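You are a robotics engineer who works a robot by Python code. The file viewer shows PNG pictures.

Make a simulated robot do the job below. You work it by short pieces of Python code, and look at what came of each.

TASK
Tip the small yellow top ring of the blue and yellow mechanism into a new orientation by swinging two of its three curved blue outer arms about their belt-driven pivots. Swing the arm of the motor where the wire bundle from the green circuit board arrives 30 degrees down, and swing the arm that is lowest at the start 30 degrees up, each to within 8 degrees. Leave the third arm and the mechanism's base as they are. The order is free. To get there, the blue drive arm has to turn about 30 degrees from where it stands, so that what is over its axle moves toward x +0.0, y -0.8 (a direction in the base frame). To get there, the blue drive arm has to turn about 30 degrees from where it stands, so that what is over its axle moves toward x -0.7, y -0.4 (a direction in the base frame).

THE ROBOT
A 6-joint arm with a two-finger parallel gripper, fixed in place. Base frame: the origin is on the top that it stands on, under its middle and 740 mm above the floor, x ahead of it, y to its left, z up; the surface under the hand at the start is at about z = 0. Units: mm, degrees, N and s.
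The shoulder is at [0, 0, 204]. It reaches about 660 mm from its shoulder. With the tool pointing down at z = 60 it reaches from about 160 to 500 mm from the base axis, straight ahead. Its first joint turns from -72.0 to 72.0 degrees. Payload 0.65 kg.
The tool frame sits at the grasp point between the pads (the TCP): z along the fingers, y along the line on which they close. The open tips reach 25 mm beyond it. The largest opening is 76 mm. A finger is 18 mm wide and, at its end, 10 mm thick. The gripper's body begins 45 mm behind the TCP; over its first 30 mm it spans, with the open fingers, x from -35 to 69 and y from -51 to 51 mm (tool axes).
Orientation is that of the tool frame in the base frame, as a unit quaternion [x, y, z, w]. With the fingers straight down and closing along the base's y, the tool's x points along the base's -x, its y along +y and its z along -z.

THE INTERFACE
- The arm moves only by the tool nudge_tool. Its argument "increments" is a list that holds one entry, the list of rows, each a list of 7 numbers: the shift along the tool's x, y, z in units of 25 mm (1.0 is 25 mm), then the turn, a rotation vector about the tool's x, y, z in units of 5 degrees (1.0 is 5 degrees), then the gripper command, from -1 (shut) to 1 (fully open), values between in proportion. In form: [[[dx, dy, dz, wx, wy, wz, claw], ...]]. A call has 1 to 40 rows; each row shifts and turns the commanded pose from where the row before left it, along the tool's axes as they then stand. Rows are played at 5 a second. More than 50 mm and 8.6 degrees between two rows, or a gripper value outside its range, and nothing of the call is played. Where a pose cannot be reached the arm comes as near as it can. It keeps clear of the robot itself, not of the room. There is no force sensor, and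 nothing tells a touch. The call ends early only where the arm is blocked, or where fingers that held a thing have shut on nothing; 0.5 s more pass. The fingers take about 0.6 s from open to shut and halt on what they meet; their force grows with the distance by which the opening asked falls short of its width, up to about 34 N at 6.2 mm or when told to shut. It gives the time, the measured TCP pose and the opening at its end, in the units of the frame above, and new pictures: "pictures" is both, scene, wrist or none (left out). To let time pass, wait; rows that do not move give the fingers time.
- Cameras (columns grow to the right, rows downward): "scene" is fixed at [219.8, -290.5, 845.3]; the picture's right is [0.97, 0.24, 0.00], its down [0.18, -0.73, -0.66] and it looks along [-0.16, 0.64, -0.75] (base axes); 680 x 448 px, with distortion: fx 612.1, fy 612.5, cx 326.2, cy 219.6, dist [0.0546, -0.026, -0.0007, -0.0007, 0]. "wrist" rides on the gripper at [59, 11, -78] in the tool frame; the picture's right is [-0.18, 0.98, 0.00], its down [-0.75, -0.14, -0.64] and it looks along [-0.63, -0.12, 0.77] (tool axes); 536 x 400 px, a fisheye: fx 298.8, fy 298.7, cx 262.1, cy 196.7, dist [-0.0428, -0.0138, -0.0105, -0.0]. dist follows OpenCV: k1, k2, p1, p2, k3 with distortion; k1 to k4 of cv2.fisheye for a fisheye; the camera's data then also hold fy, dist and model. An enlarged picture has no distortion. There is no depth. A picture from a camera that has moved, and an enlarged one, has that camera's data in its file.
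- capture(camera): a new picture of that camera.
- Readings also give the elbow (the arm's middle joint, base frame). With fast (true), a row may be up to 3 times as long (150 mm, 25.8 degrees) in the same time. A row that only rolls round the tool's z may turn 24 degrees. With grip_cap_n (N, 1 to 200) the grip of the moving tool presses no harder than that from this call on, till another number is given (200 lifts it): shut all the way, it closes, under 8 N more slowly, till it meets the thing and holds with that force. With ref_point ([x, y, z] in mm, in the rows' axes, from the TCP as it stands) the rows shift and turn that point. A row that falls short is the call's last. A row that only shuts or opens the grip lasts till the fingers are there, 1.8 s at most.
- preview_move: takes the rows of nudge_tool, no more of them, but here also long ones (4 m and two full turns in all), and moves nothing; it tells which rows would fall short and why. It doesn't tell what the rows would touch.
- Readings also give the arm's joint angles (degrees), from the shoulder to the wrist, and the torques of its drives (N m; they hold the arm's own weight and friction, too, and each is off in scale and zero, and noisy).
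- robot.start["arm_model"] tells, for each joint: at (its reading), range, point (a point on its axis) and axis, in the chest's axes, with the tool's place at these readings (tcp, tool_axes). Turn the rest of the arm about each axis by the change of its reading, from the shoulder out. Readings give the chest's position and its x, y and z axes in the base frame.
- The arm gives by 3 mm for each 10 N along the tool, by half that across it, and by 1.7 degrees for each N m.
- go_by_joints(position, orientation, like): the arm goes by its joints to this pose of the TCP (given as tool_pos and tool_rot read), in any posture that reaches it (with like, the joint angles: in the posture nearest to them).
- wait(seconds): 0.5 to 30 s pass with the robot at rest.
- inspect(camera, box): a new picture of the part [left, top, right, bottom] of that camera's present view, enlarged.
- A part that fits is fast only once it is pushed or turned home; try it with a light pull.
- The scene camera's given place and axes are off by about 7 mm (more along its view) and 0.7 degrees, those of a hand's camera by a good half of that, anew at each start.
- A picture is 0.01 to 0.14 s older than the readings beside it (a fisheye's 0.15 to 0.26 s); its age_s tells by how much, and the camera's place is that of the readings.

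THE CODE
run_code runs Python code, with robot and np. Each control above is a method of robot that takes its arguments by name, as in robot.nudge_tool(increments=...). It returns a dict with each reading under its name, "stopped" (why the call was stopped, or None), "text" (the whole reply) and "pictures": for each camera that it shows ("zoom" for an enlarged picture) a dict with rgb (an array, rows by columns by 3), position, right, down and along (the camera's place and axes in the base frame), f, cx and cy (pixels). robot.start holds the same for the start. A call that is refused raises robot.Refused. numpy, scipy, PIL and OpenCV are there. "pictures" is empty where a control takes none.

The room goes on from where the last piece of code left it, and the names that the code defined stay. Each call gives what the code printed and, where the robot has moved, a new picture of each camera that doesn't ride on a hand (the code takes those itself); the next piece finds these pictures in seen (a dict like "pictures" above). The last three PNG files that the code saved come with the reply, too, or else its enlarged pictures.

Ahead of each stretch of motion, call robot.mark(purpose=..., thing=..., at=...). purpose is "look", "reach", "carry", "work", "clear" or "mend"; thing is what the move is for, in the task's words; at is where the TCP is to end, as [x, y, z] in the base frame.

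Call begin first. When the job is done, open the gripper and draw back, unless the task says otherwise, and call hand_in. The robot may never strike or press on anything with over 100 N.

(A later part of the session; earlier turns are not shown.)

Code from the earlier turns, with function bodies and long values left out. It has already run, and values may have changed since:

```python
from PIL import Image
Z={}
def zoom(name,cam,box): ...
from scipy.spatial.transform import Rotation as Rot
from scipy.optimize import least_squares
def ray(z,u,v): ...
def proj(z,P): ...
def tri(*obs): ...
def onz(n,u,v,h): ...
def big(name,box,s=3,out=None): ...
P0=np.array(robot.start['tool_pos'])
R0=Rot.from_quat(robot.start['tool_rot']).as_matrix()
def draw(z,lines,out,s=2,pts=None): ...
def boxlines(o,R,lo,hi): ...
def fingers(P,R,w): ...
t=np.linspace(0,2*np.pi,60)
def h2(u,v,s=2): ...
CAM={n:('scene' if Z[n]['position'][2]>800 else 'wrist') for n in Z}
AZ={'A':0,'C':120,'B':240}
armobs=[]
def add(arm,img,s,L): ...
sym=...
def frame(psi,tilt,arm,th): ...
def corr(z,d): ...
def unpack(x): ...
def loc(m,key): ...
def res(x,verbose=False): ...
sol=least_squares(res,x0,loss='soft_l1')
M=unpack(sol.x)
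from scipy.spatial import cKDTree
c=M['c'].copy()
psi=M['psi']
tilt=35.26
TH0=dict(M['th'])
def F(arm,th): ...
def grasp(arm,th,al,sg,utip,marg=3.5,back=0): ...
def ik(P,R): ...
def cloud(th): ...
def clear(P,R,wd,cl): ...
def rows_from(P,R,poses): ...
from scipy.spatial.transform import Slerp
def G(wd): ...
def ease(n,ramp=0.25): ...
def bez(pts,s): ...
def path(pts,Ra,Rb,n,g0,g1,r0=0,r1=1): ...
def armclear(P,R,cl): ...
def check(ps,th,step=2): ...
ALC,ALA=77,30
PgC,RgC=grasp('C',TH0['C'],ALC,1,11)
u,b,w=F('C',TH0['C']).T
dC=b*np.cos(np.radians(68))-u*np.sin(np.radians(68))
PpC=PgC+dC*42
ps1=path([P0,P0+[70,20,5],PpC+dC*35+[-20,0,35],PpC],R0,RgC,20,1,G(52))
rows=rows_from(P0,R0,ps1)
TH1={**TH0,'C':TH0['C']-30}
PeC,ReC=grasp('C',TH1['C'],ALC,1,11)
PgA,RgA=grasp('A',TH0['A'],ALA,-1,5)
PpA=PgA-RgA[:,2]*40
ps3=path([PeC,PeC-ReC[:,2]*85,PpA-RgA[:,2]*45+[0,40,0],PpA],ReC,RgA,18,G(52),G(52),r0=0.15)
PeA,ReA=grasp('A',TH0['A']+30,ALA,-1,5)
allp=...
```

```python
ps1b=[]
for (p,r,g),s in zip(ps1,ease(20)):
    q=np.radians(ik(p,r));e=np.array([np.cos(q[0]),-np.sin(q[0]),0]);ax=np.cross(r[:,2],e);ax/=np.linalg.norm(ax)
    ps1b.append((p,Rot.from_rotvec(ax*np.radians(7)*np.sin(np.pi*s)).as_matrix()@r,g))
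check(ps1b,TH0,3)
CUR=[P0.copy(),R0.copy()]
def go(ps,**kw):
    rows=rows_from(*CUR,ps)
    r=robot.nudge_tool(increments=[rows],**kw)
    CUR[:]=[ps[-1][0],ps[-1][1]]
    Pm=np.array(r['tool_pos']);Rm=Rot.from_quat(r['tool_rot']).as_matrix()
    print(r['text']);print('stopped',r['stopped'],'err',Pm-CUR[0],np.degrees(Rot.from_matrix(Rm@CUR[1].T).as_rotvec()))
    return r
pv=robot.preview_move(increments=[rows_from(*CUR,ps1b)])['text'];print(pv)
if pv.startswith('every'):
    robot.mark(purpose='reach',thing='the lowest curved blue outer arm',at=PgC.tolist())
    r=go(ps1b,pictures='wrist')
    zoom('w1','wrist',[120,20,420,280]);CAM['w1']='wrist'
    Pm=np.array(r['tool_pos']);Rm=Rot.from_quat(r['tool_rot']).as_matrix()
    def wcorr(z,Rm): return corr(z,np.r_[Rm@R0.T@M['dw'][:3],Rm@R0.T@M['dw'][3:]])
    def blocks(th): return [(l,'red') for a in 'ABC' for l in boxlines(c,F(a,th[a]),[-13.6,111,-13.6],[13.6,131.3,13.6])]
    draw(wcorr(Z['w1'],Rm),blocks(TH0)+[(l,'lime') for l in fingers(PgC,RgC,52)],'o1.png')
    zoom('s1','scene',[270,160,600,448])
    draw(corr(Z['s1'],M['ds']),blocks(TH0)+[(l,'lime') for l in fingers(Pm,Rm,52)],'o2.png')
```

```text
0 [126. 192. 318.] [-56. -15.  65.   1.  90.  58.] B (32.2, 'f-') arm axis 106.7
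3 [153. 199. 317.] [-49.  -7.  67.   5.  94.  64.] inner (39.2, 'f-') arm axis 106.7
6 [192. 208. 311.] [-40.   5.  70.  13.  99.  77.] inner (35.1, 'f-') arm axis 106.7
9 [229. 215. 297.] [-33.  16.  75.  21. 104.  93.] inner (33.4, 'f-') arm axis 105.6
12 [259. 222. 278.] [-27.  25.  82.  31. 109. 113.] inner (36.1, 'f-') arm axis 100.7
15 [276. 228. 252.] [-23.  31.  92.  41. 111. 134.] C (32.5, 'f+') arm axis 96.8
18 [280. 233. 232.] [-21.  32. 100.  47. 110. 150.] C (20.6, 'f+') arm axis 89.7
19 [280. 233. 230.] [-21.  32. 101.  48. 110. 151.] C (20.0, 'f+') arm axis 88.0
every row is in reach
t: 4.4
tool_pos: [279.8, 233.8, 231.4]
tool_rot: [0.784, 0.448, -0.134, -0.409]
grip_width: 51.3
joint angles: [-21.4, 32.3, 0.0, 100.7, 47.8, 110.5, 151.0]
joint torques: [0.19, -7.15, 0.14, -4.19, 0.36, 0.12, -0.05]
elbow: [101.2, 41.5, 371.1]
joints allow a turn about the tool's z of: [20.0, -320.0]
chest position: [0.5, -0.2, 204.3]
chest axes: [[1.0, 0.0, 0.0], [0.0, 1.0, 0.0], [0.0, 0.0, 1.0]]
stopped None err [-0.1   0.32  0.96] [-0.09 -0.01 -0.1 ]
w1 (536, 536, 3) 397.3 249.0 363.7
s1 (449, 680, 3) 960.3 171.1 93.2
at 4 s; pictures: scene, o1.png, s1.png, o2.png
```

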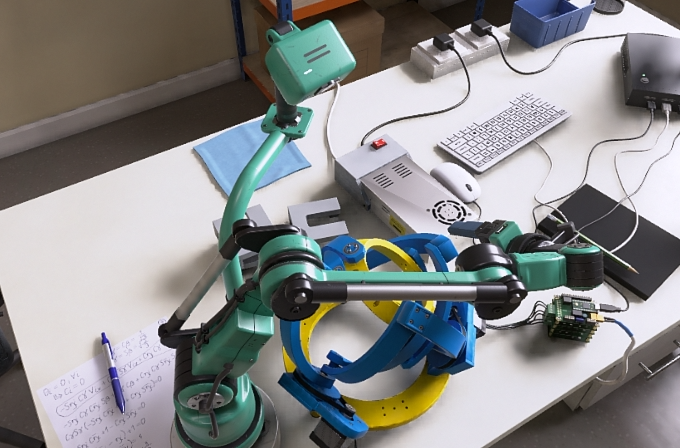

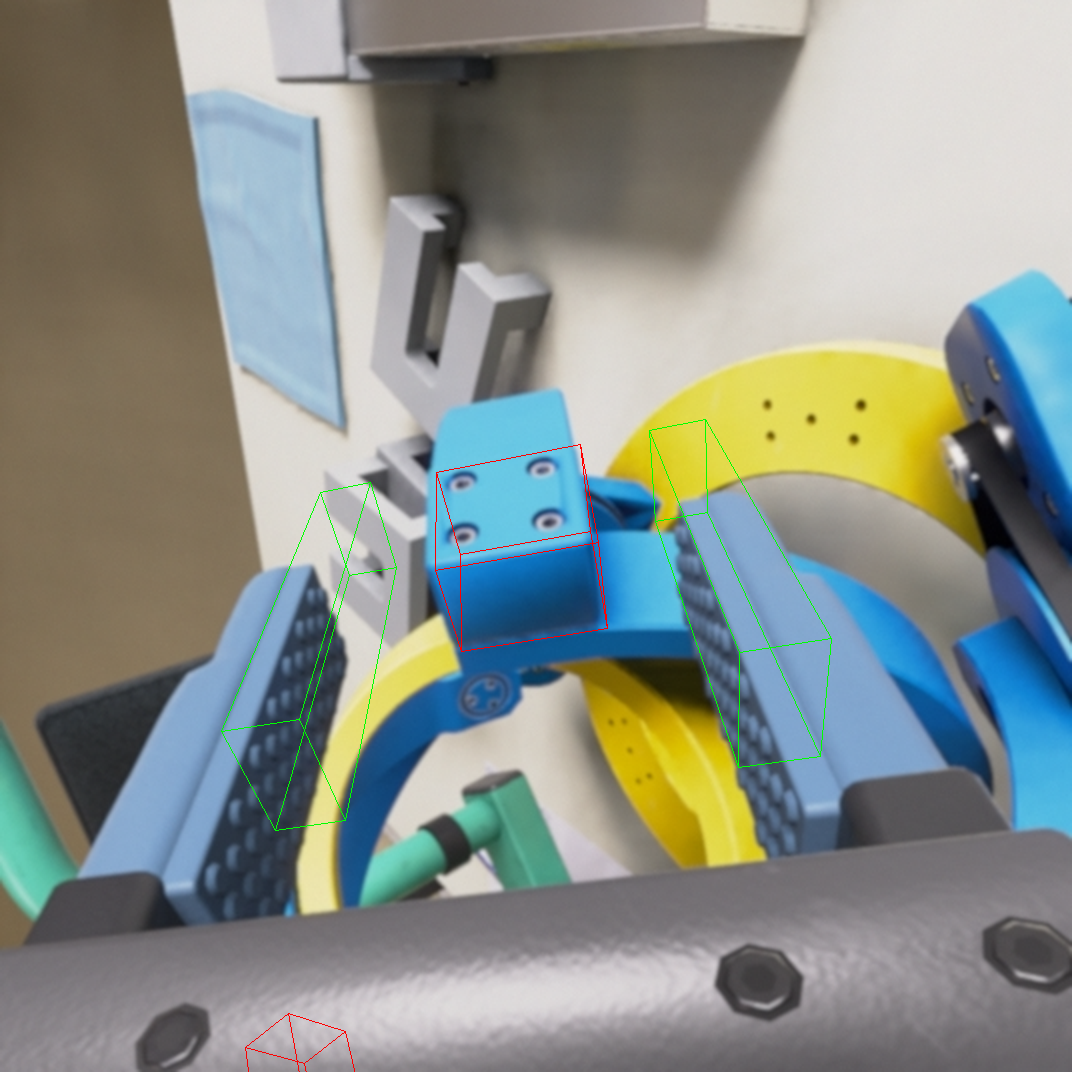

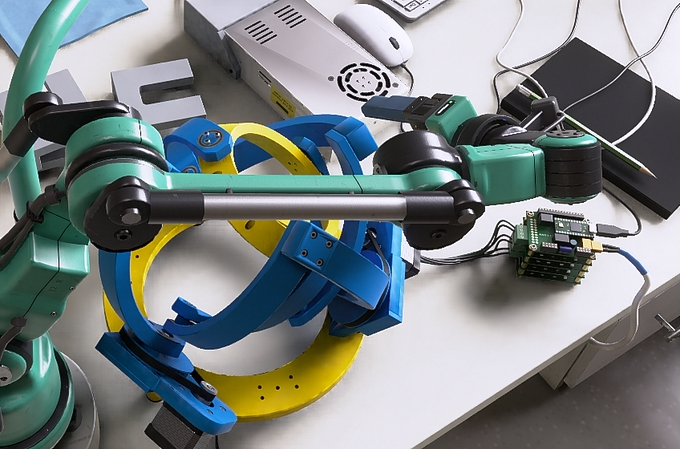

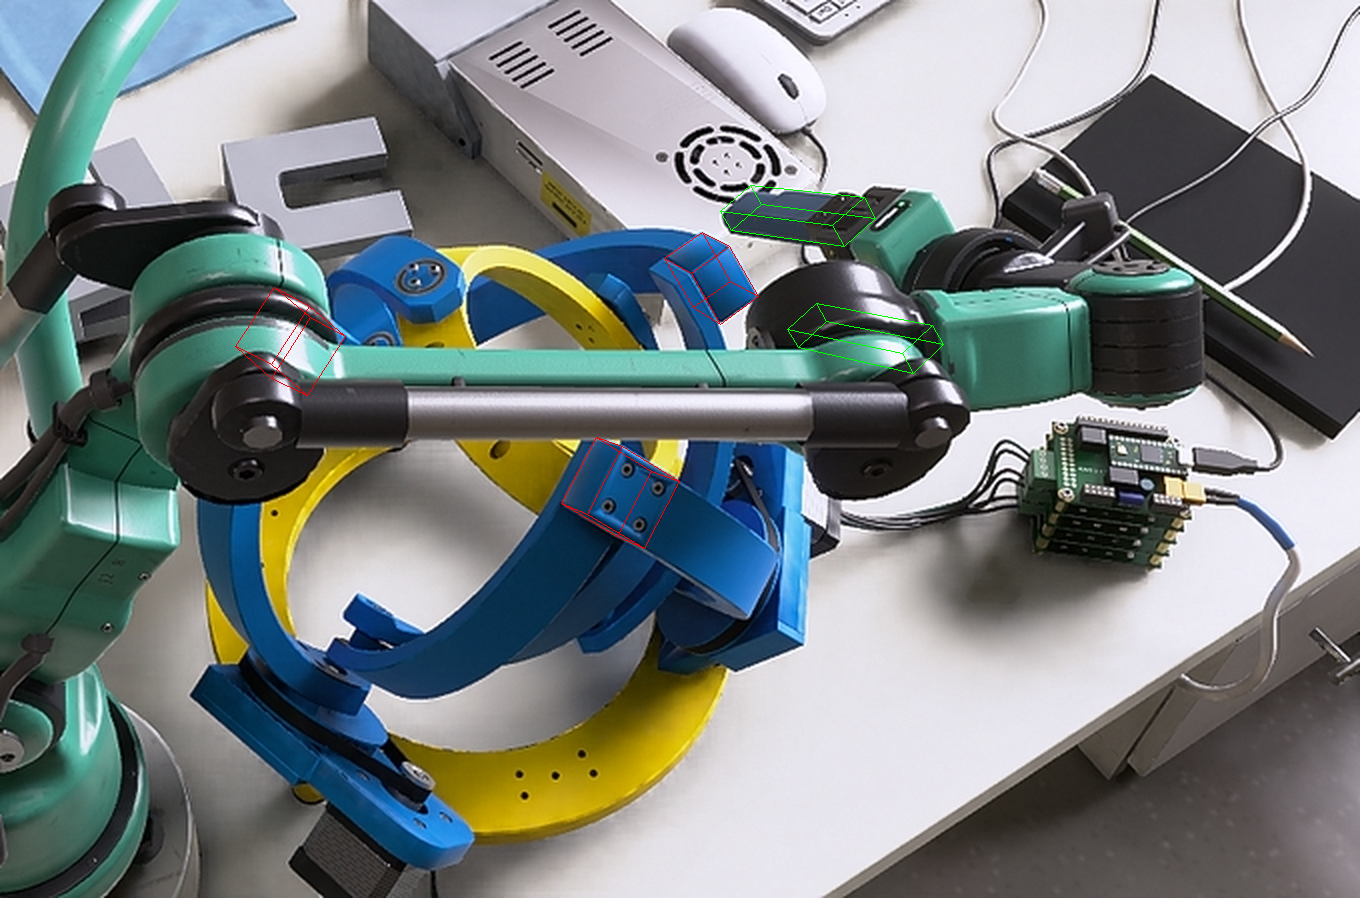

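```python
RW={'w1':Rm.copy()}
add('C','w1',2,[((1,'s',-1),(462,483)),((1,'s',1),(542,469)),((-1,'s',-1),(463,536)),((-1,'s',1),(548,522))])
for k,uv in dict(H1=(854,439),H2=(861,405),H3=(811,419),H4=(771,436),H5=(767,404)).items(): sym[k].append(('C','w1',h2(*uv)))
def res(x,verbose=False):
    m=unpack(x[:-6]);out=[]
    C={}
    for n in CAM:
        if CAM[n]=='scene': C[n]=corr(Z[n],m['ds'])
        elif n in RW: Q=RW[n]@R0.T;C[n]=corr(Z[n],np.r_[Q@m['dw'][:3],Q@m['dw'][3:]]+x[-6:])
        else: C[n]=corr(Z[n],m['dw'])
    def e(img,P,uv,sig,tag):
        z=C[img];d=(P-z['position'])@z['along'];r=(proj(z,P)[0]-uv)*d/z['f'];out.extend(r/sig)
        if verbose and (img=='w1' or np.abs(r).max()>0.6): print(tag,img,r)
    for arm,img,key,uv in armobs:
        e(img,m['c']+frame(m['psi'],m['tilt'],arm,m['th'][arm])@loc(m,key),uv,0.2 if key[1]=='s' else 0.6,(arm,key))
    for k,L in sym.items():
        for arm,img,uv in L:
            e(img,m['c']+Rot.from_euler('z',m['psi']+AZ[arm],degrees=True).apply(m['S'][k]),uv,0.3,(k,arm))
    e('zl',P0+R0@[0,-48,25],h2(590,828),1.0,'tip')
    e('zg',P0+R0@[9,-38,25],(163,108),0.8,'tipw')
    e('zf',P0+R0@[9,38,25],(294,208),0.8,'tipw')
    e('zd',np.r_[m['tp'],0],h2(651,549),1.5,'psu');e('zf',np.r_[m['tp'],0],(409,137),2,'psu');e('w1',np.r_[m['tp'],0],h2(806,36),2,'psu')
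    cir=proj(C['zm'],np.c_[75*np.cos(t),75*np.sin(t),t*0+10]);out.append(((cir[:,0].min()+cir[:,0].max())/2-(184+1174)/4)*0.3/1.0)
    out.extend(m['ds']/[5,5,5,.5,.5,.5]);out.extend(m['dw']/[2.5,2.5,2.5,.3,.3,.3]);out.extend(x[-6:]/[.5,.5,.5,.15,.15,.15]);out.append((m['tilt']-35.26)/0.1)
    return np.array(out)
sol2=least_squares(res,np.r_[sol.x,np.zeros(6)],loss='soft_l1');M=unpack(sol2.x[:-6]);print({k:v for k,v in M.items() if k!='S'},sol2.x[-6:],sol2.cost)
_=res(sol2.x,True)
print(np.sqrt(np.diag(np.linalg.inv(sol2.jac.T@sol2.jac)))[12:24])
```

```text
{'ds': array([ 1.33,  5.93, -4.13,  0.19,  0.48,  0.66]), 'dw': array([ 1.16, -0.78, -0.73,  0.03,  0.09,  0.22]), 'c': array([159.1 , 172.62, 157.98]), 'psi': np.float64(2.4595091544619074), 'tilt': np.float64(35.259572710086935), 'th': {'A': np.float64(33.94956899286432), 'B': np.float64(23.309611710601455), 'C': np.float64(68.8188052706364)}, 'r': {1: np.float64(102.34547309536835), 2: np.float64(111.04811496885988), 3: np.float64(131.35530285474624), 's': np.float64(131.16235569949092)}, 'hu': np.float64(13.588577107660111), 'hw': np.float64(13.570165412696896), 'hs': np.float64(7.379678091410811), 'tp': array([222.97, 375.19])} [ 0.06 -0.16 -0.11  0.04 -0.02  0.04] 15.712309140638974
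('B', (-1, 3, 1)) zq [0.21 0.63]
('A', (-1, 3, -1)) zp [ 0.67 -0.08]
('C', (1, 's', -1)) w1 [-0.02  0.13]
('C', (1, 's', 1)) w1 [-0.02  0.01]
('C', (-1, 's', -1)) w1 [0.01 0.03]
('C', (-1, 's', 1)) w1 [ 0.08 -0.14]
('K2', 'C') zj [0.83 0.13]
('H1', 'C') w1 [0.02 0.01]
('H2', 'C') w1 [-0.   -0.05]
('H3', 'C') w1 [ 0.   -0.05]
('H4', 'C') w1 [-0.1 -0. ]
('H5', 'C') w1 [0.04 0.07]
tipw zf [-0.83 -0.04]
psu zf [-1.31  0.08]
psu w1 [-0.37 -1.17]
[0.4  0.51 0.96 0.3  0.09 0.22 0.23 0.35 0.57 0.59 0.67 0.65]
at 4 s; pictures: none, as the robot has not moved
```

```python
c=M['c'].copy();psi=M['psi'];TH0=dict(M['th']);TH1={**TH0,'C':TH0['C']-30}
PgC,RgC=grasp('C',TH0['C'],ALC,1,11)
robot.mark(purpose='reach',thing='the lowest curved blue outer arm',at=PgC.tolist())
r=go(path([CUR[0],PgC],CUR[1],RgC,6,G(52),G(52)))
def look(r,th,tag):
    Pm=np.array(r['tool_pos']);Rm=Rot.from_quat(r['tool_rot']).as_matrix()
    Z['w'+tag]=robot.inspect(camera='wrist',box=[120,20,420,280])['pictures']['zoom'];RW['w'+tag]=Rm
    Z['s'+tag]=robot.inspect(camera='scene',box=[265,190,540,448])['pictures']['zoom']
    marks=[(c+Rot.from_euler('z',psi+AZ[a],degrees=True).apply(M['S'][k]),'magenta') for a in 'ABC' for k in M['S']]
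    draw(wcorr(Z['w'+tag],Rm),blocks(th)+marks,'o1.png')
    draw(corr(Z['s'+tag],M['ds']),blocks(th)+marks,'o2.png')
look(r,TH0,'2')
```

```text
t: 6.1
tool_pos: [251.4, 251.5, 204.4]
tool_rot: [0.783, 0.449, -0.135, -0.408]
grip_width: 51.3
joint angles: [-25.4, 29.0, 0.0, 110.6, 48.7, 107.5, 153.7]
joint torques: [-0.18, -6.97, 0.1, -3.62, 0.51, 0.01, 0.04]
elbow: [88.7, 39.1, 378.5]
joints allow a turn about the tool's z of: [10.0, -320.0]
chest position: [0.5, -0.2, 204.3]
chest axes: [[1.0, 0.0, 0.0], [0.0, 1.0, 0.0], [0.0, 0.0, 1.0]]
stopped None err [-0.53  0.9   0.68] [-0.18  0.01 -0.08]
at 6 s; pictures: scene, o1.png, o2.png
```

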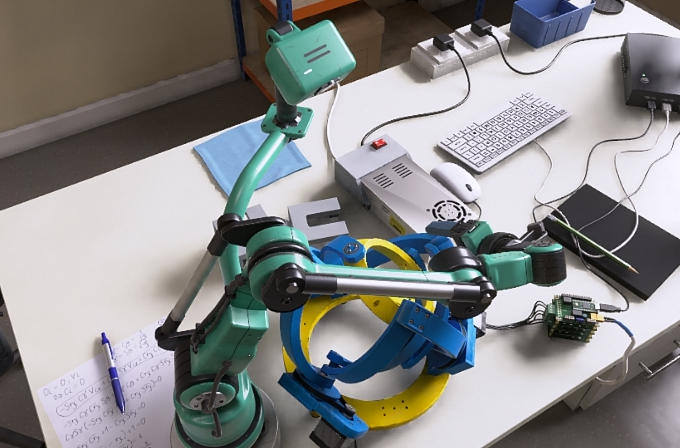

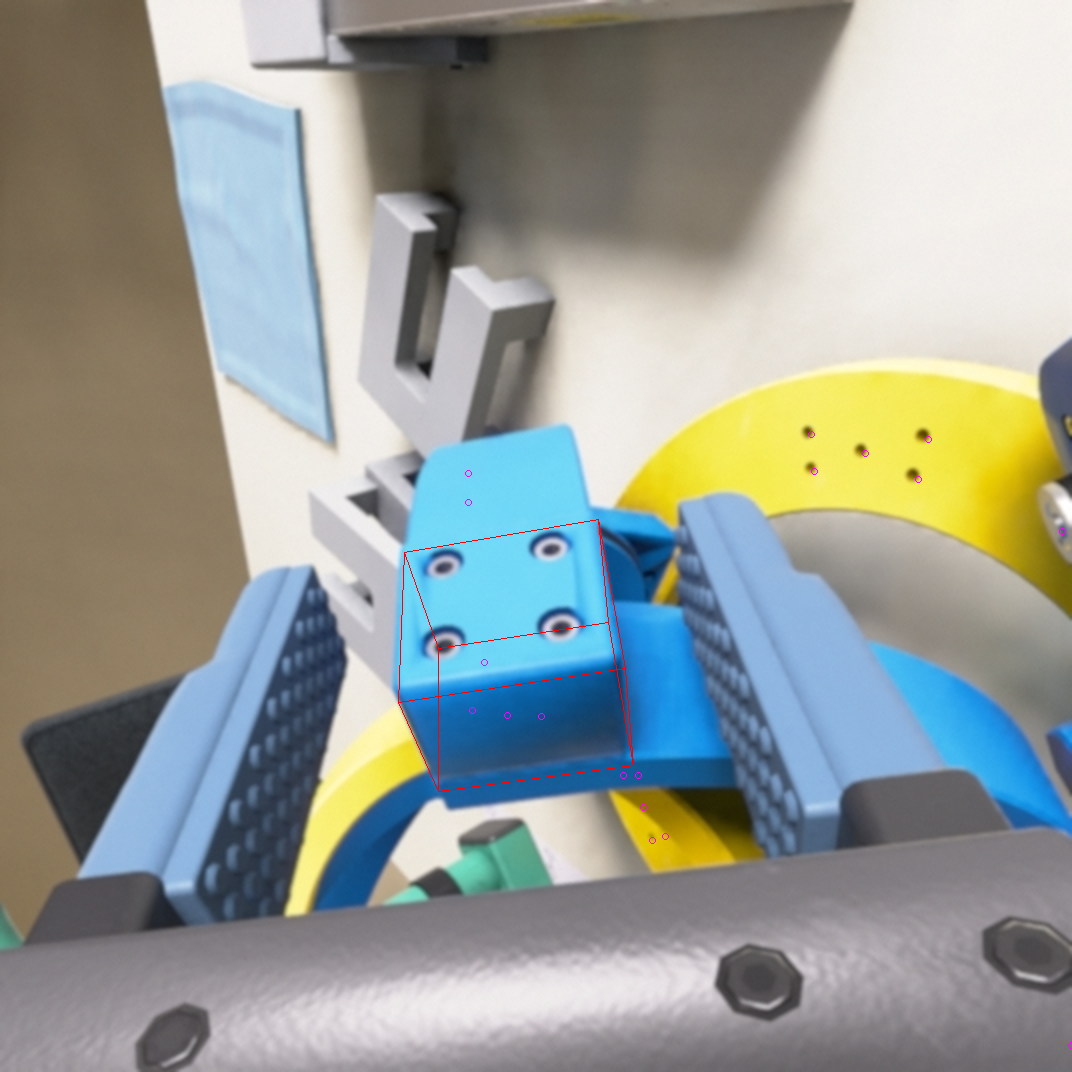

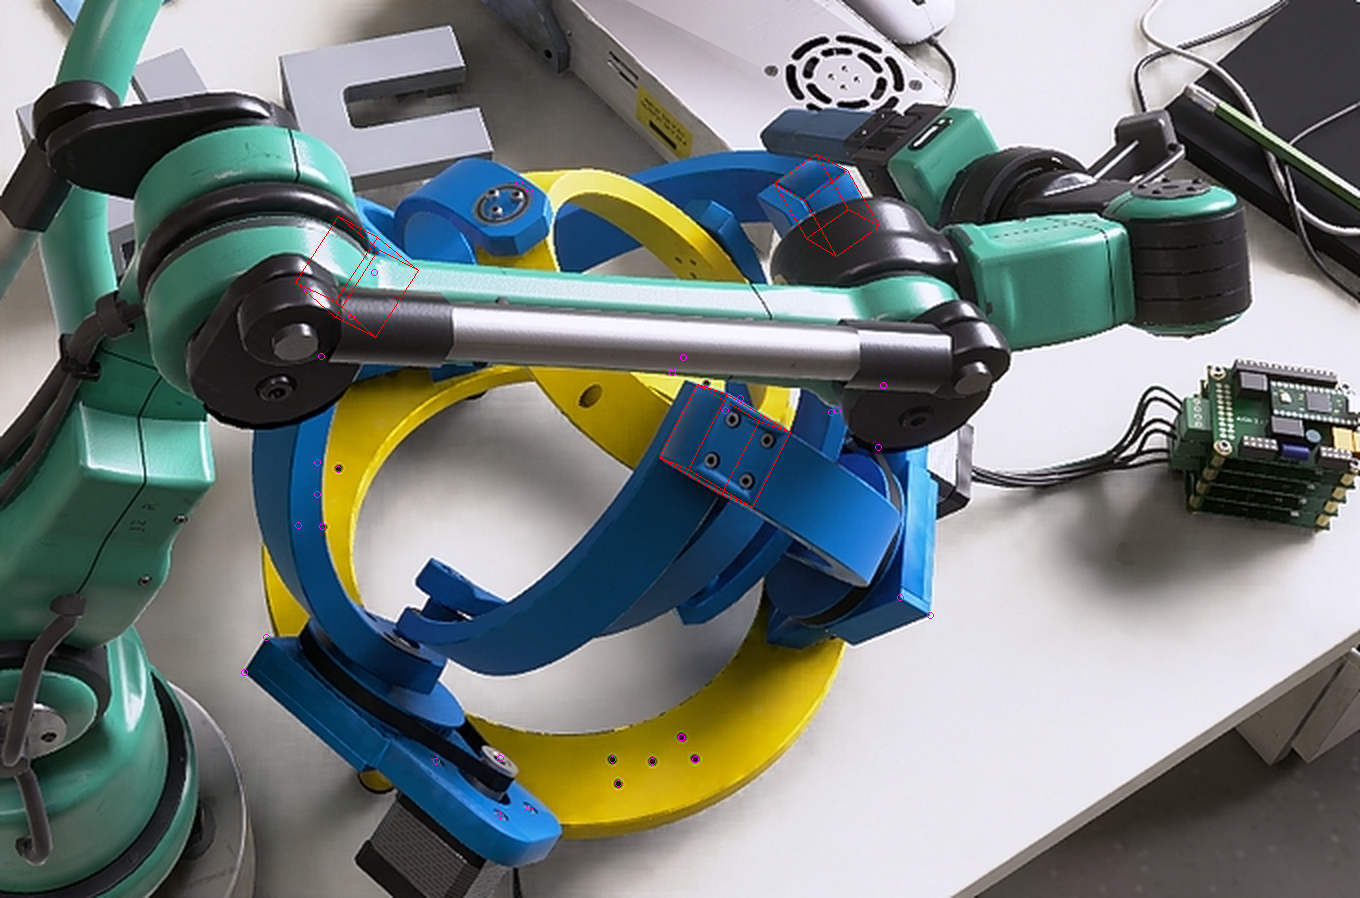

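```python
r=go([(CUR[0],CUR[1],-1)],grip_cap_n=15)
if 22<r['grip_width']<30:
    PeC,ReC=grasp('C',TH1['C'],ALC,1,11)
    robot.mark(purpose='work',thing='the lowest curved blue outer arm',at=PeC.tolist())
    r=go([(*grasp('C',TH0['C']-30*s,ALC,1,11),-1) for s in ease(15)])
    look(r,TH1,'3')
else: look(r,TH0,'3')
```

```text
t: 7.8
tool_pos: [251.4, 251.7, 204.3]
tool_rot: [0.783, 0.45, -0.135, -0.408]
grip_width: 28.7
joint angles: [-25.4, 29.1, 0.0, 110.6, 48.7, 107.4, 153.7]
joint torques: [0.12, -7.05, 0.11, -3.82, 0.48, 0.12, 0.02]
elbow: [88.7, 39.1, 378.5]
joints allow a turn about the tool's z of: [10.0, -320.0]
chest position: [0.5, -0.2, 204.3]
chest axes: [[1.0, 0.0, 0.0], [0.0, 1.0, 0.0], [0.0, 0.0, 1.0]]
stopped None err [-0.53  1.1   0.58] [-0.16 -0.04  0.01]
t: 11.2
tool_pos: [200.9, 256.9, 248.7]
tool_rot: [0.666, 0.639, -0.002, -0.384]
grip_width: 28.7
joint angles: [-31.2, 10.0, 0.0, 100.4, 44.4, 99.2, 127.2]
joint torques: [-0.33, -6.07, 0.08, -5.12, 0.76, -0.21, -0.02]
elbow: [29.2, 17.7, 400.8]
joints allow a turn about the tool's z of: [40.0, -300.0]
chest position: [0.5, -0.2, 204.3]
chest axes: [[1.0, 0.0, 0.0], [0.0, 1.0, 0.0], [0.0, 0.0, 1.0]]
stopped None err [-1.11  1.21  1.01] [-0.07  0.16  0.01]
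at 11 s; pictures: scene, o1.png, o2.png
```

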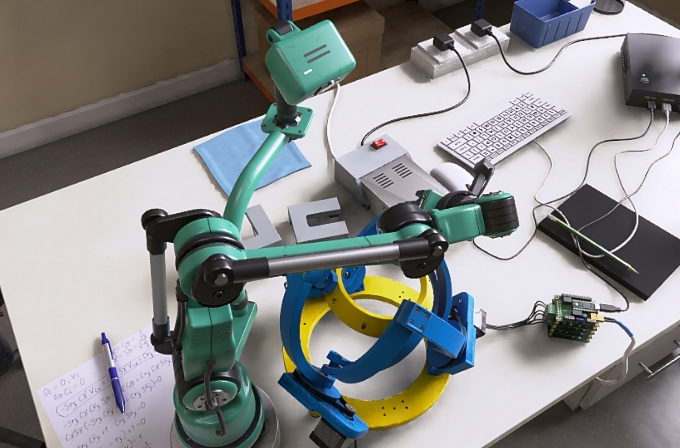

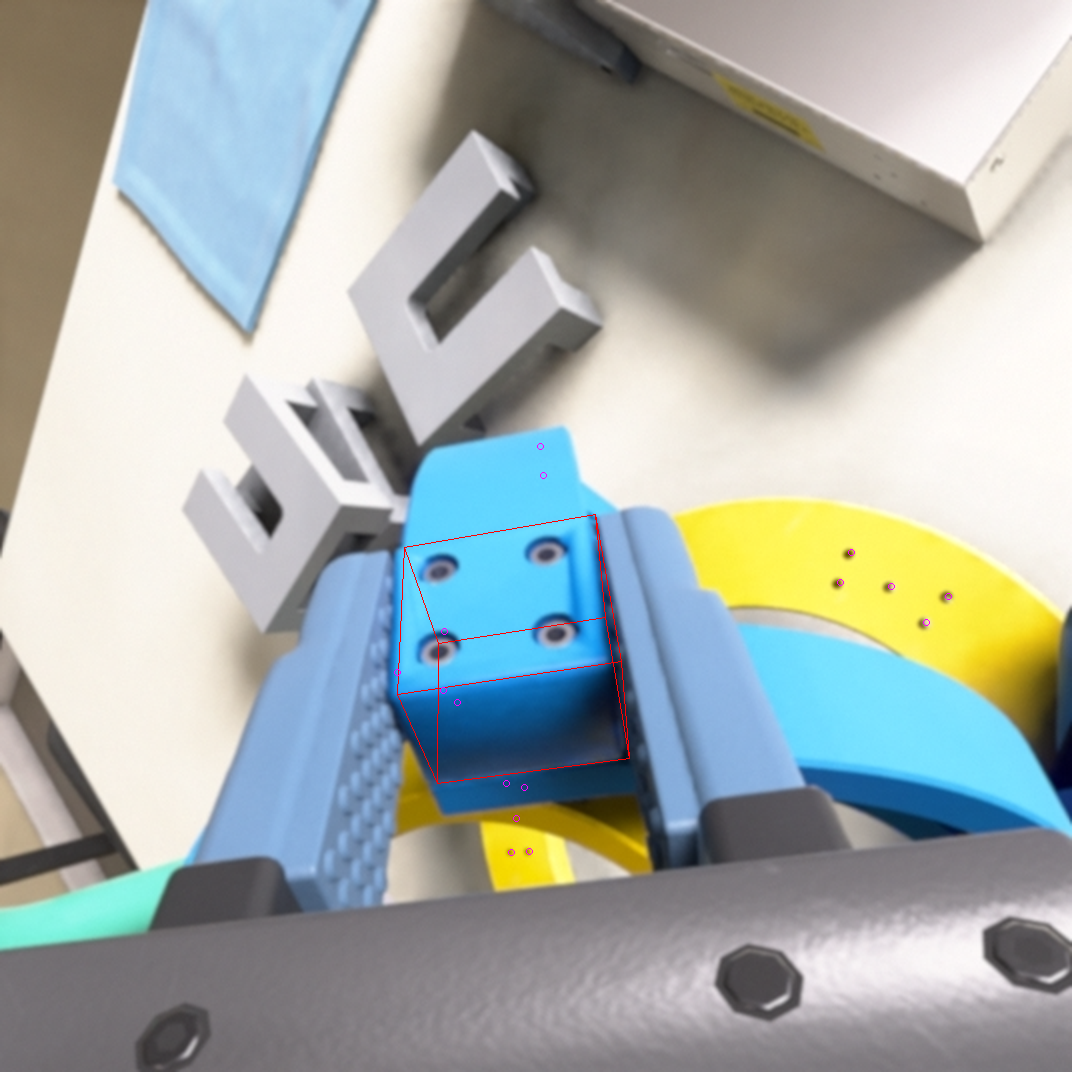

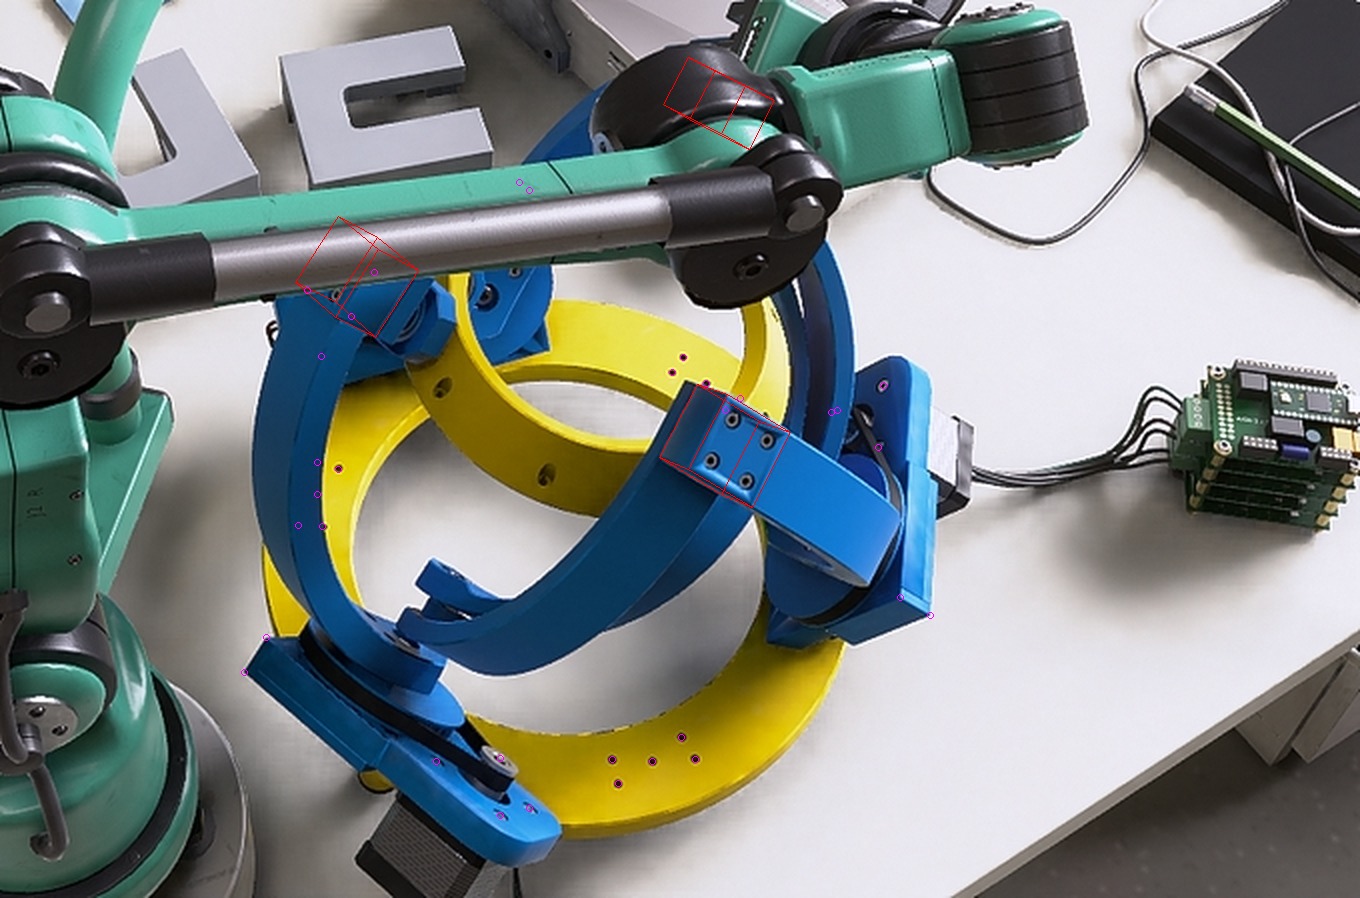

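```python
CUR[0]=CUR[0]+[-0.4,0.6,0.8]
PgA,RgA=grasp('A',TH0['A'],ALA,-1,5);PpA=PgA-RgA[:,2]*38
ps3=path([CUR[0],CUR[0]-ReC[:,2]*80+ReC[:,0]*20,PpA-RgA[:,2]*40+[0,40,0],PpA],CUR[1],RgA,20,G(52),G(52),r0=0.14)
check(ps3,TH1,2)
rows=rows_from(*CUR,ps3);mx=np.linalg.norm(np.array(rows)[:,3:6],axis=1).max()*5;print(mx)
pv=robot.preview_move(increments=[rows])['text'];print(pv)
if pv.startswith('every') and mx<8.55:
    robot.mark(purpose='clear',thing='the lowest curved blue outer arm',at=CUR[0].tolist())
    r=go([(CUR[0],CUR[1],G(52))])
    if r['grip_width']>48:
        robot.mark(purpose='reach',thing='the blue arm of the motor where the wire bundle arrives',at=PgA.tolist())
        r=go(ps3)
    look(r,TH1,'4')
```

```text
0 [203. 256. 250.] [-31.  10. 100.  44.  99. 127.] C (7.4, 'f+') arm axis 107.0
2 [211. 249. 263.] [-29.  10.  96.  44. 100. 126.] C (11.1, 'f+') arm axis 107.0
4 [220. 232. 281.] [-27.  10.  90.  42. 102. 118.] C (21.4, 'f+') arm axis 107.0
6 [226. 208. 295.] [-24.   7.  84.  37. 102. 104.] inner (32.9, 'f-') arm axis 107.0
8 [229. 180. 305.] [-20.   3.  79.  33. 101.  88.] inner (34.3, 'f-') arm axis 107.0
10 [230. 152. 310.] [-16.  -1.  76.  30.  99.  73.] A (36.6, 'f-') arm axis 107.0
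12 [229. 125. 310.] [-11.  -7.  75.  28.  97.  57.] A (20.1, 'f-') arm axis 107.0
14 [227. 102. 306.] [ -6. -12.  75.  27.  95.  41.] A (22.4, 'f-') arm axis 107.0
16 [225.  85. 298.] [ -2. -16.  76.  28.  93.  26.] A (22.6, 'f-') arm axis 107.0
18 [225.  79. 292.] [  0. -19.  77.  29.  92.  17.] A (21.9, 'f-') arm axis 107.0
19 [225.  78. 291.] [  0. -19.  77.  29.  92.  16.] A (21.9, 'f+') arm axis 107.0
6.198388442027966
every row is in reach
t: 12.0
tool_pos: [203.9, 254.9, 248.4]
tool_rot: [0.666, 0.639, -0.002, -0.384]
grip_width: 51.5
joint angles: [-31.1, 10.2, 0.0, 100.0, 44.4, 99.2, 127.2]
joint torques: [0.22, -5.55, 0.08, -4.12, 0.42, 0.05, -0.02]
elbow: [29.2, 17.7, 400.8]
joints allow a turn about the tool's z of: [40.0, -300.0]
chest position: [0.5, -0.2, 204.3]
chest axes: [[1.0, 0.0, 0.0], [0.0, 1.0, 0.0], [0.0, 0.0, 1.0]]
stopped None err [ 2.29 -1.39 -0.09] [-0.07  0.16  0.01]
t: 16.3
tool_pos: [225.8, 78.2, 291.6]
tool_rot: [0.136, 0.959, 0.244, -0.046]
grip_width: 51.5
joint angles: [0.5, -19.2, 0.0, 77.3, 28.7, 91.6, 16.1]
joint torques: [0.59, -2.91, 0.14, -4.29, 0.42, -0.07, 0.03]
elbow: [-66.9, -0.7, 394.1]
joints allow a turn about the tool's z of: [150.0, -180.0]
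chest position: [0.5, -0.2, 204.3]
chest axes: [[1.0, 0.0, 0.0], [0.0, 1.0, 0.0], [0.0, 0.0, 1.0]]
stopped None err [ 1.12 -0.22  0.76] [-0.15 -0.36  0.02]
at 16 s; pictures: scene, o1.png, o2.png
```

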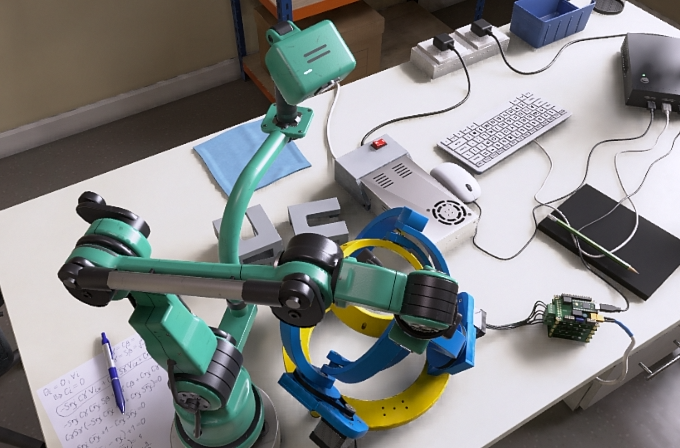

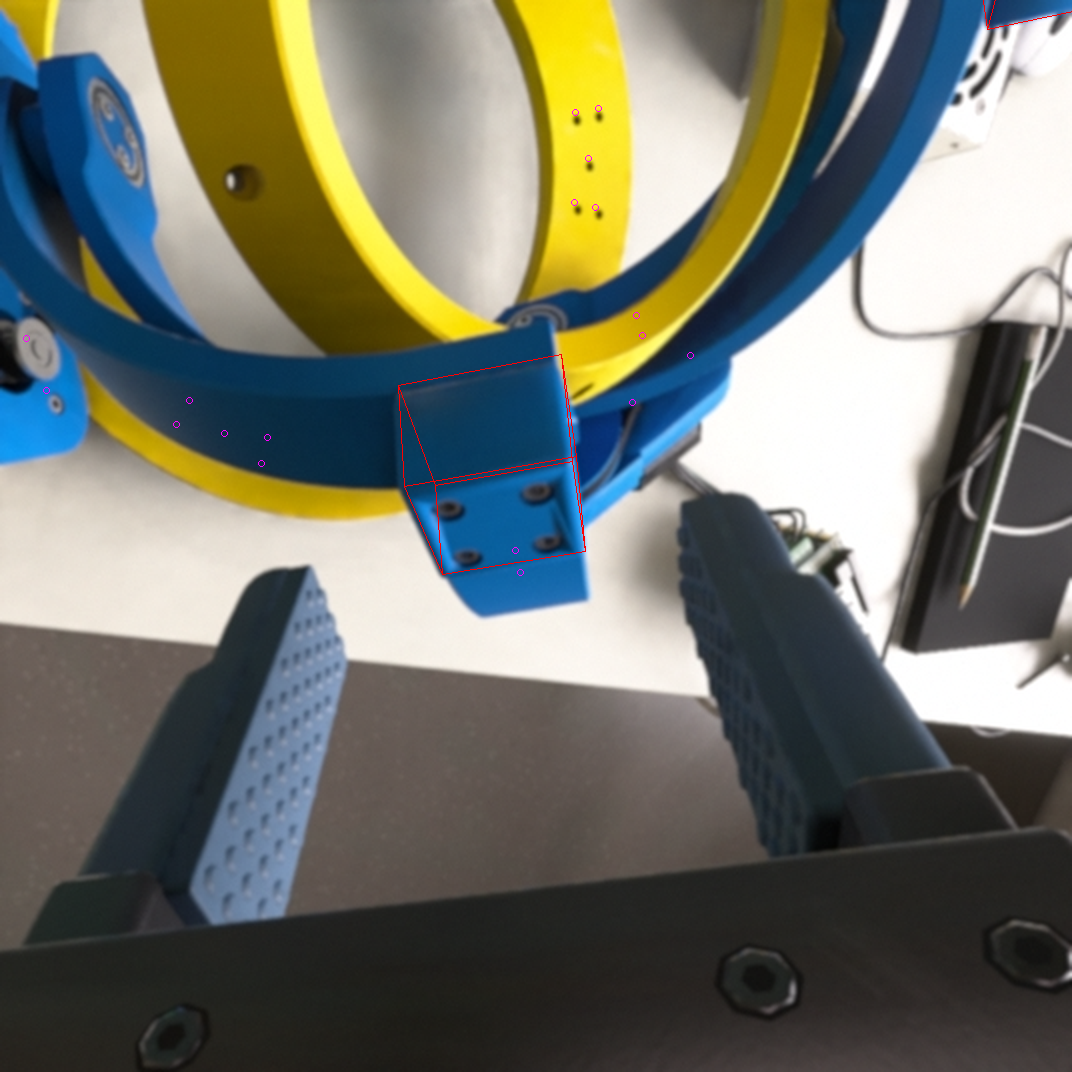

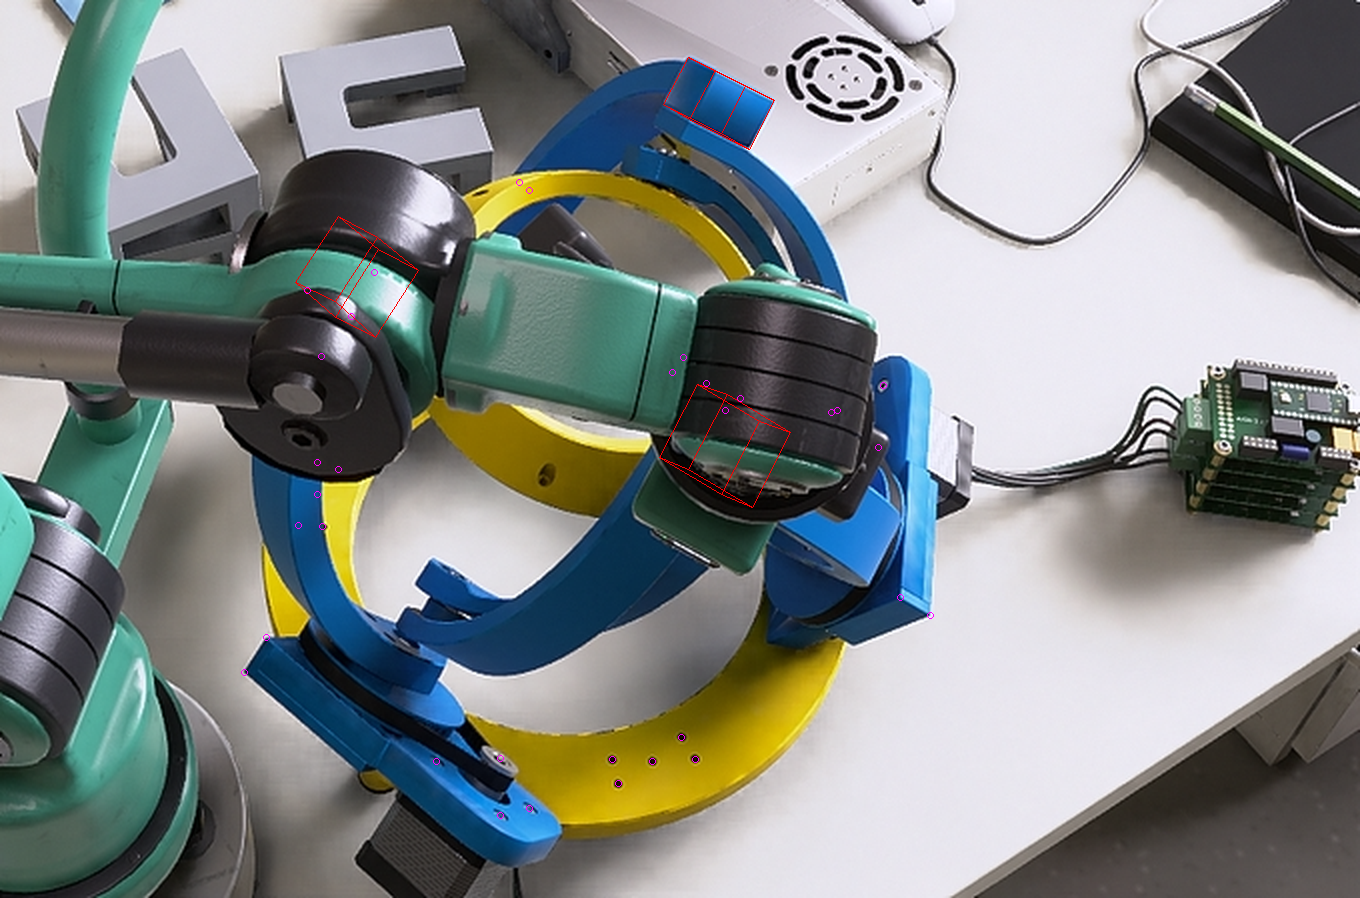

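```python
CUR[0]=CUR[0]+[0.6,-0.3,0.3]
robot.mark(purpose='reach',thing='the blue arm of the motor where the wire bundle arrives',at=PgA.tolist())
r=go(path([CUR[0],PgA],CUR[1],RgA,6,G(52),G(52))+[(PgA,RgA,-1)],grip_cap_n=10)
look(r,TH1,'5')
TH2={**TH1,'A':TH0['A']+30}
psA=[(*grasp('A',TH0['A']+30*s,ALA,-1,5),-1) for s in ease(15)]
print(robot.preview_move(increments=[rows_from(*CUR,psA)])['text'])
```

```text
t: 20.1
tool_pos: [222.6, 97.3, 257.7]
tool_rot: [0.136, 0.959, 0.244, -0.046]
grip_width: 28.7
joint angles: [-4.3, -21.1, 0.0, 86.3, 28.7, 89.3, 20.3]
joint torques: [0.06, -2.63, 0.11, -4.23, 0.3, -0.07, 0.01]
elbow: [-72.3, -5.5, 391.4]
joints allow a turn about the tool's z of: [150.0, -190.0]
chest position: [0.5, -0.2, 204.3]
chest axes: [[1.0, 0.0, 0.0], [0.0, 1.0, 0.0], [0.0, 0.0, 1.0]]
stopped None err [-1.04  0.53  0.12] [-0.15 -0.36  0.02]
every row is in reach
at 20 s; pictures: scene, o1.png, o2.png
```

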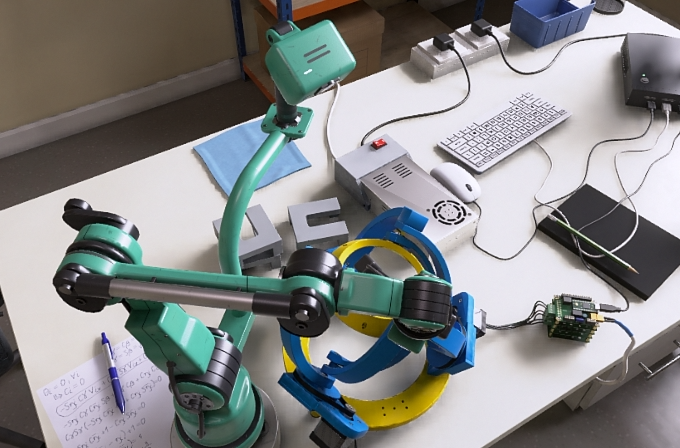

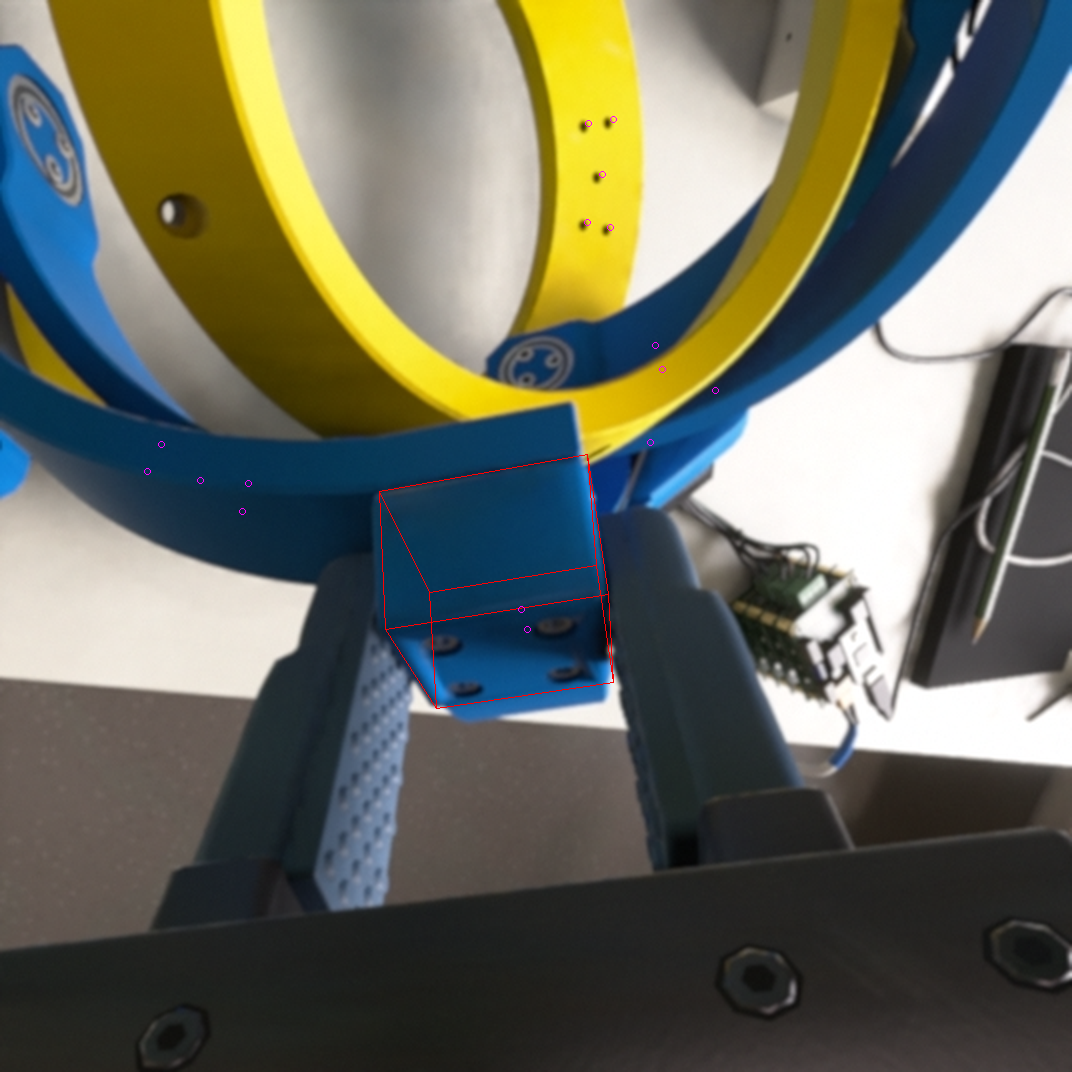

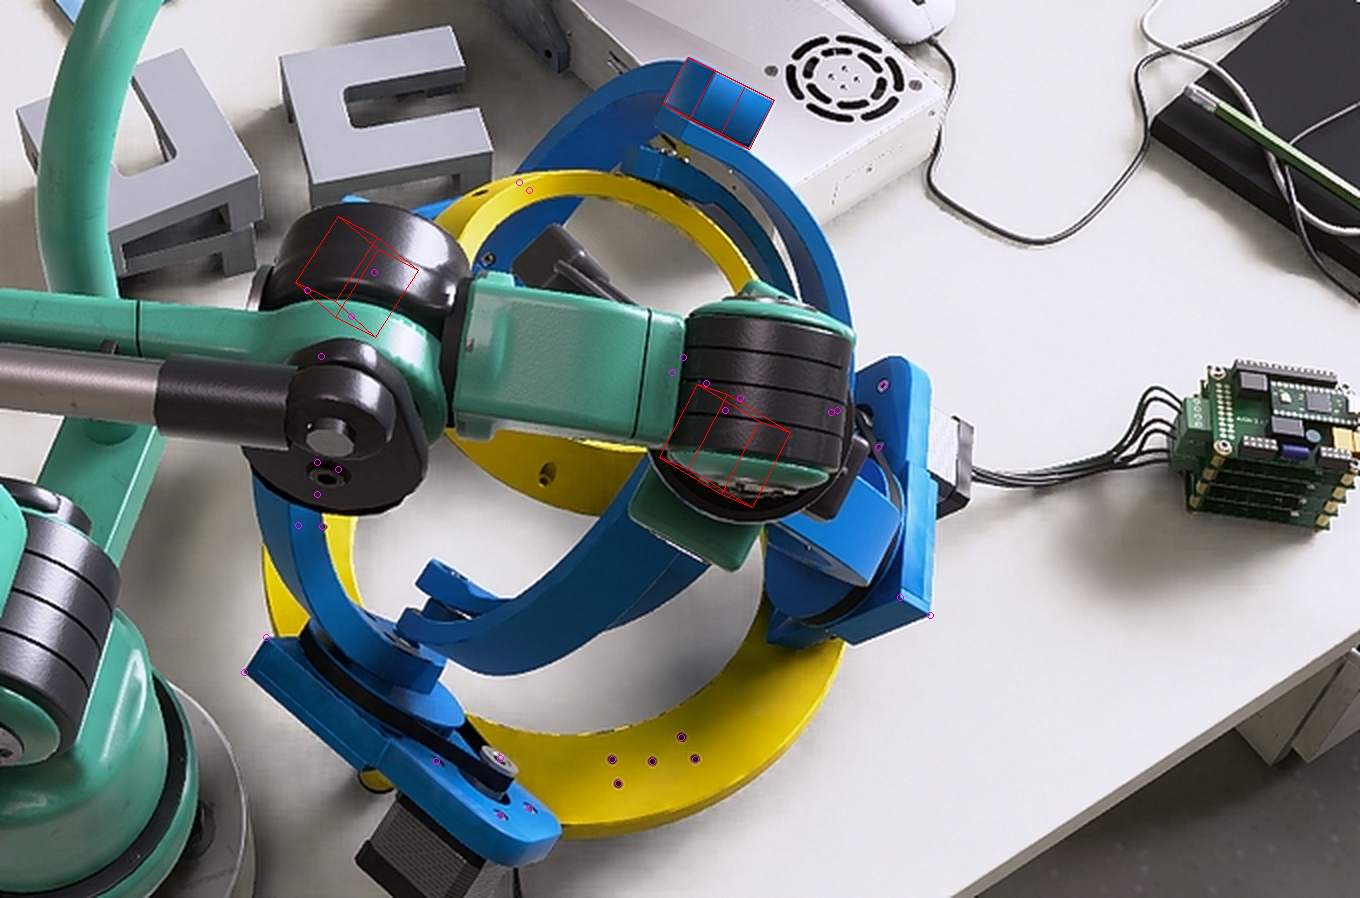

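```python
PeA,ReA=grasp('A',TH2['A'],ALA,-1,5)
robot.mark(purpose='work',thing='the blue arm of the motor where the wire bundle arrives',at=PeA.tolist())
r=go(psA)
look(r,TH2,'6')
u,b,w=F('A',TH2['A']).T
dA=b*np.cos(np.radians(40))-u*np.sin(np.radians(40))
ps5=path([PeA,PeA+dA*45,PeA+dA*35+[15,0,45],PeA+dA*30+[30,0,80]],ReA,ReA,9,G(56),1)
ps5=[(p,r_,G(56) if i<3 else G(56)+(1-G(56))*min(1,(i-2)/3)) for i,(p,r_,g) in enumerate(ps5)]
check(ps5,TH2,1);print(robot.preview_move(increments=[rows_from(*CUR,ps5)])['text'])
```

```text
t: 23.4
tool_pos: [194.1, 47.8, 213.3]
tool_rot: [0.268, 0.853, 0.445, -0.048]
grip_width: 28.7
joint angles: [26.3, -31.1, 0.0, 108.4, 52.4, 101.9, 14.5]
joint torques: [0.13, -0.77, 0.09, -3.92, 0.29, 0.01, 0.09]
elbow: [-93.1, 46.1, 375.8]
joints allow a turn about the tool's z of: [150.0, -180.0]
chest position: [0.5, -0.2, 204.3]
chest axes: [[1.0, 0.0, 0.0], [0.0, 1.0, 0.0], [0.0, 0.0, 1.0]]
stopped None err [0.07 0.16 0.56] [-0.01 -0.01 -0.1 ]
0 [192.  44. 217.] [ 28. -31. 107.  52. 103.  14.] A (10.6, 'f-') arm axis 107.0
1 [190.  35. 228.] [ 30. -32. 104.  52. 105.  12.] A (11.4, 'f-') arm axis 107.0
2 [189.  29. 241.] [ 32. -31. 100.  51. 106.  11.] A (13.5, 'f-') arm axis 107.0
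3 [191.  25. 254.] [ 32. -31.  96.  51. 107.  10.] A (23.3, 'f-') arm axis 107.0
4 [195.  23. 268.] [ 32. -30.  93.  51. 107.  11.] A (32.2, 'f-') arm axis 107.0
5 [201.  24. 282.] [ 31. -28.  89.  51. 106.  11.] A (39.6, 'f-') arm axis 107.0
6 [207.  25. 296.] [ 30. -27.  86.  52. 105.  12.] A (46.0, 'f-') arm axis 107.0
7 [213.  26. 308.] [ 29. -25.  84.  52. 104.  13.] A (51.3, 'f-') arm axis 107.0
8 [215.  27. 312.] [ 29. -24.  83.  52. 104.  13.] A (53.8, 'f-') arm axis 107.0
every row is in reach
at 23 s; pictures: scene, o1.png, o2.png
```

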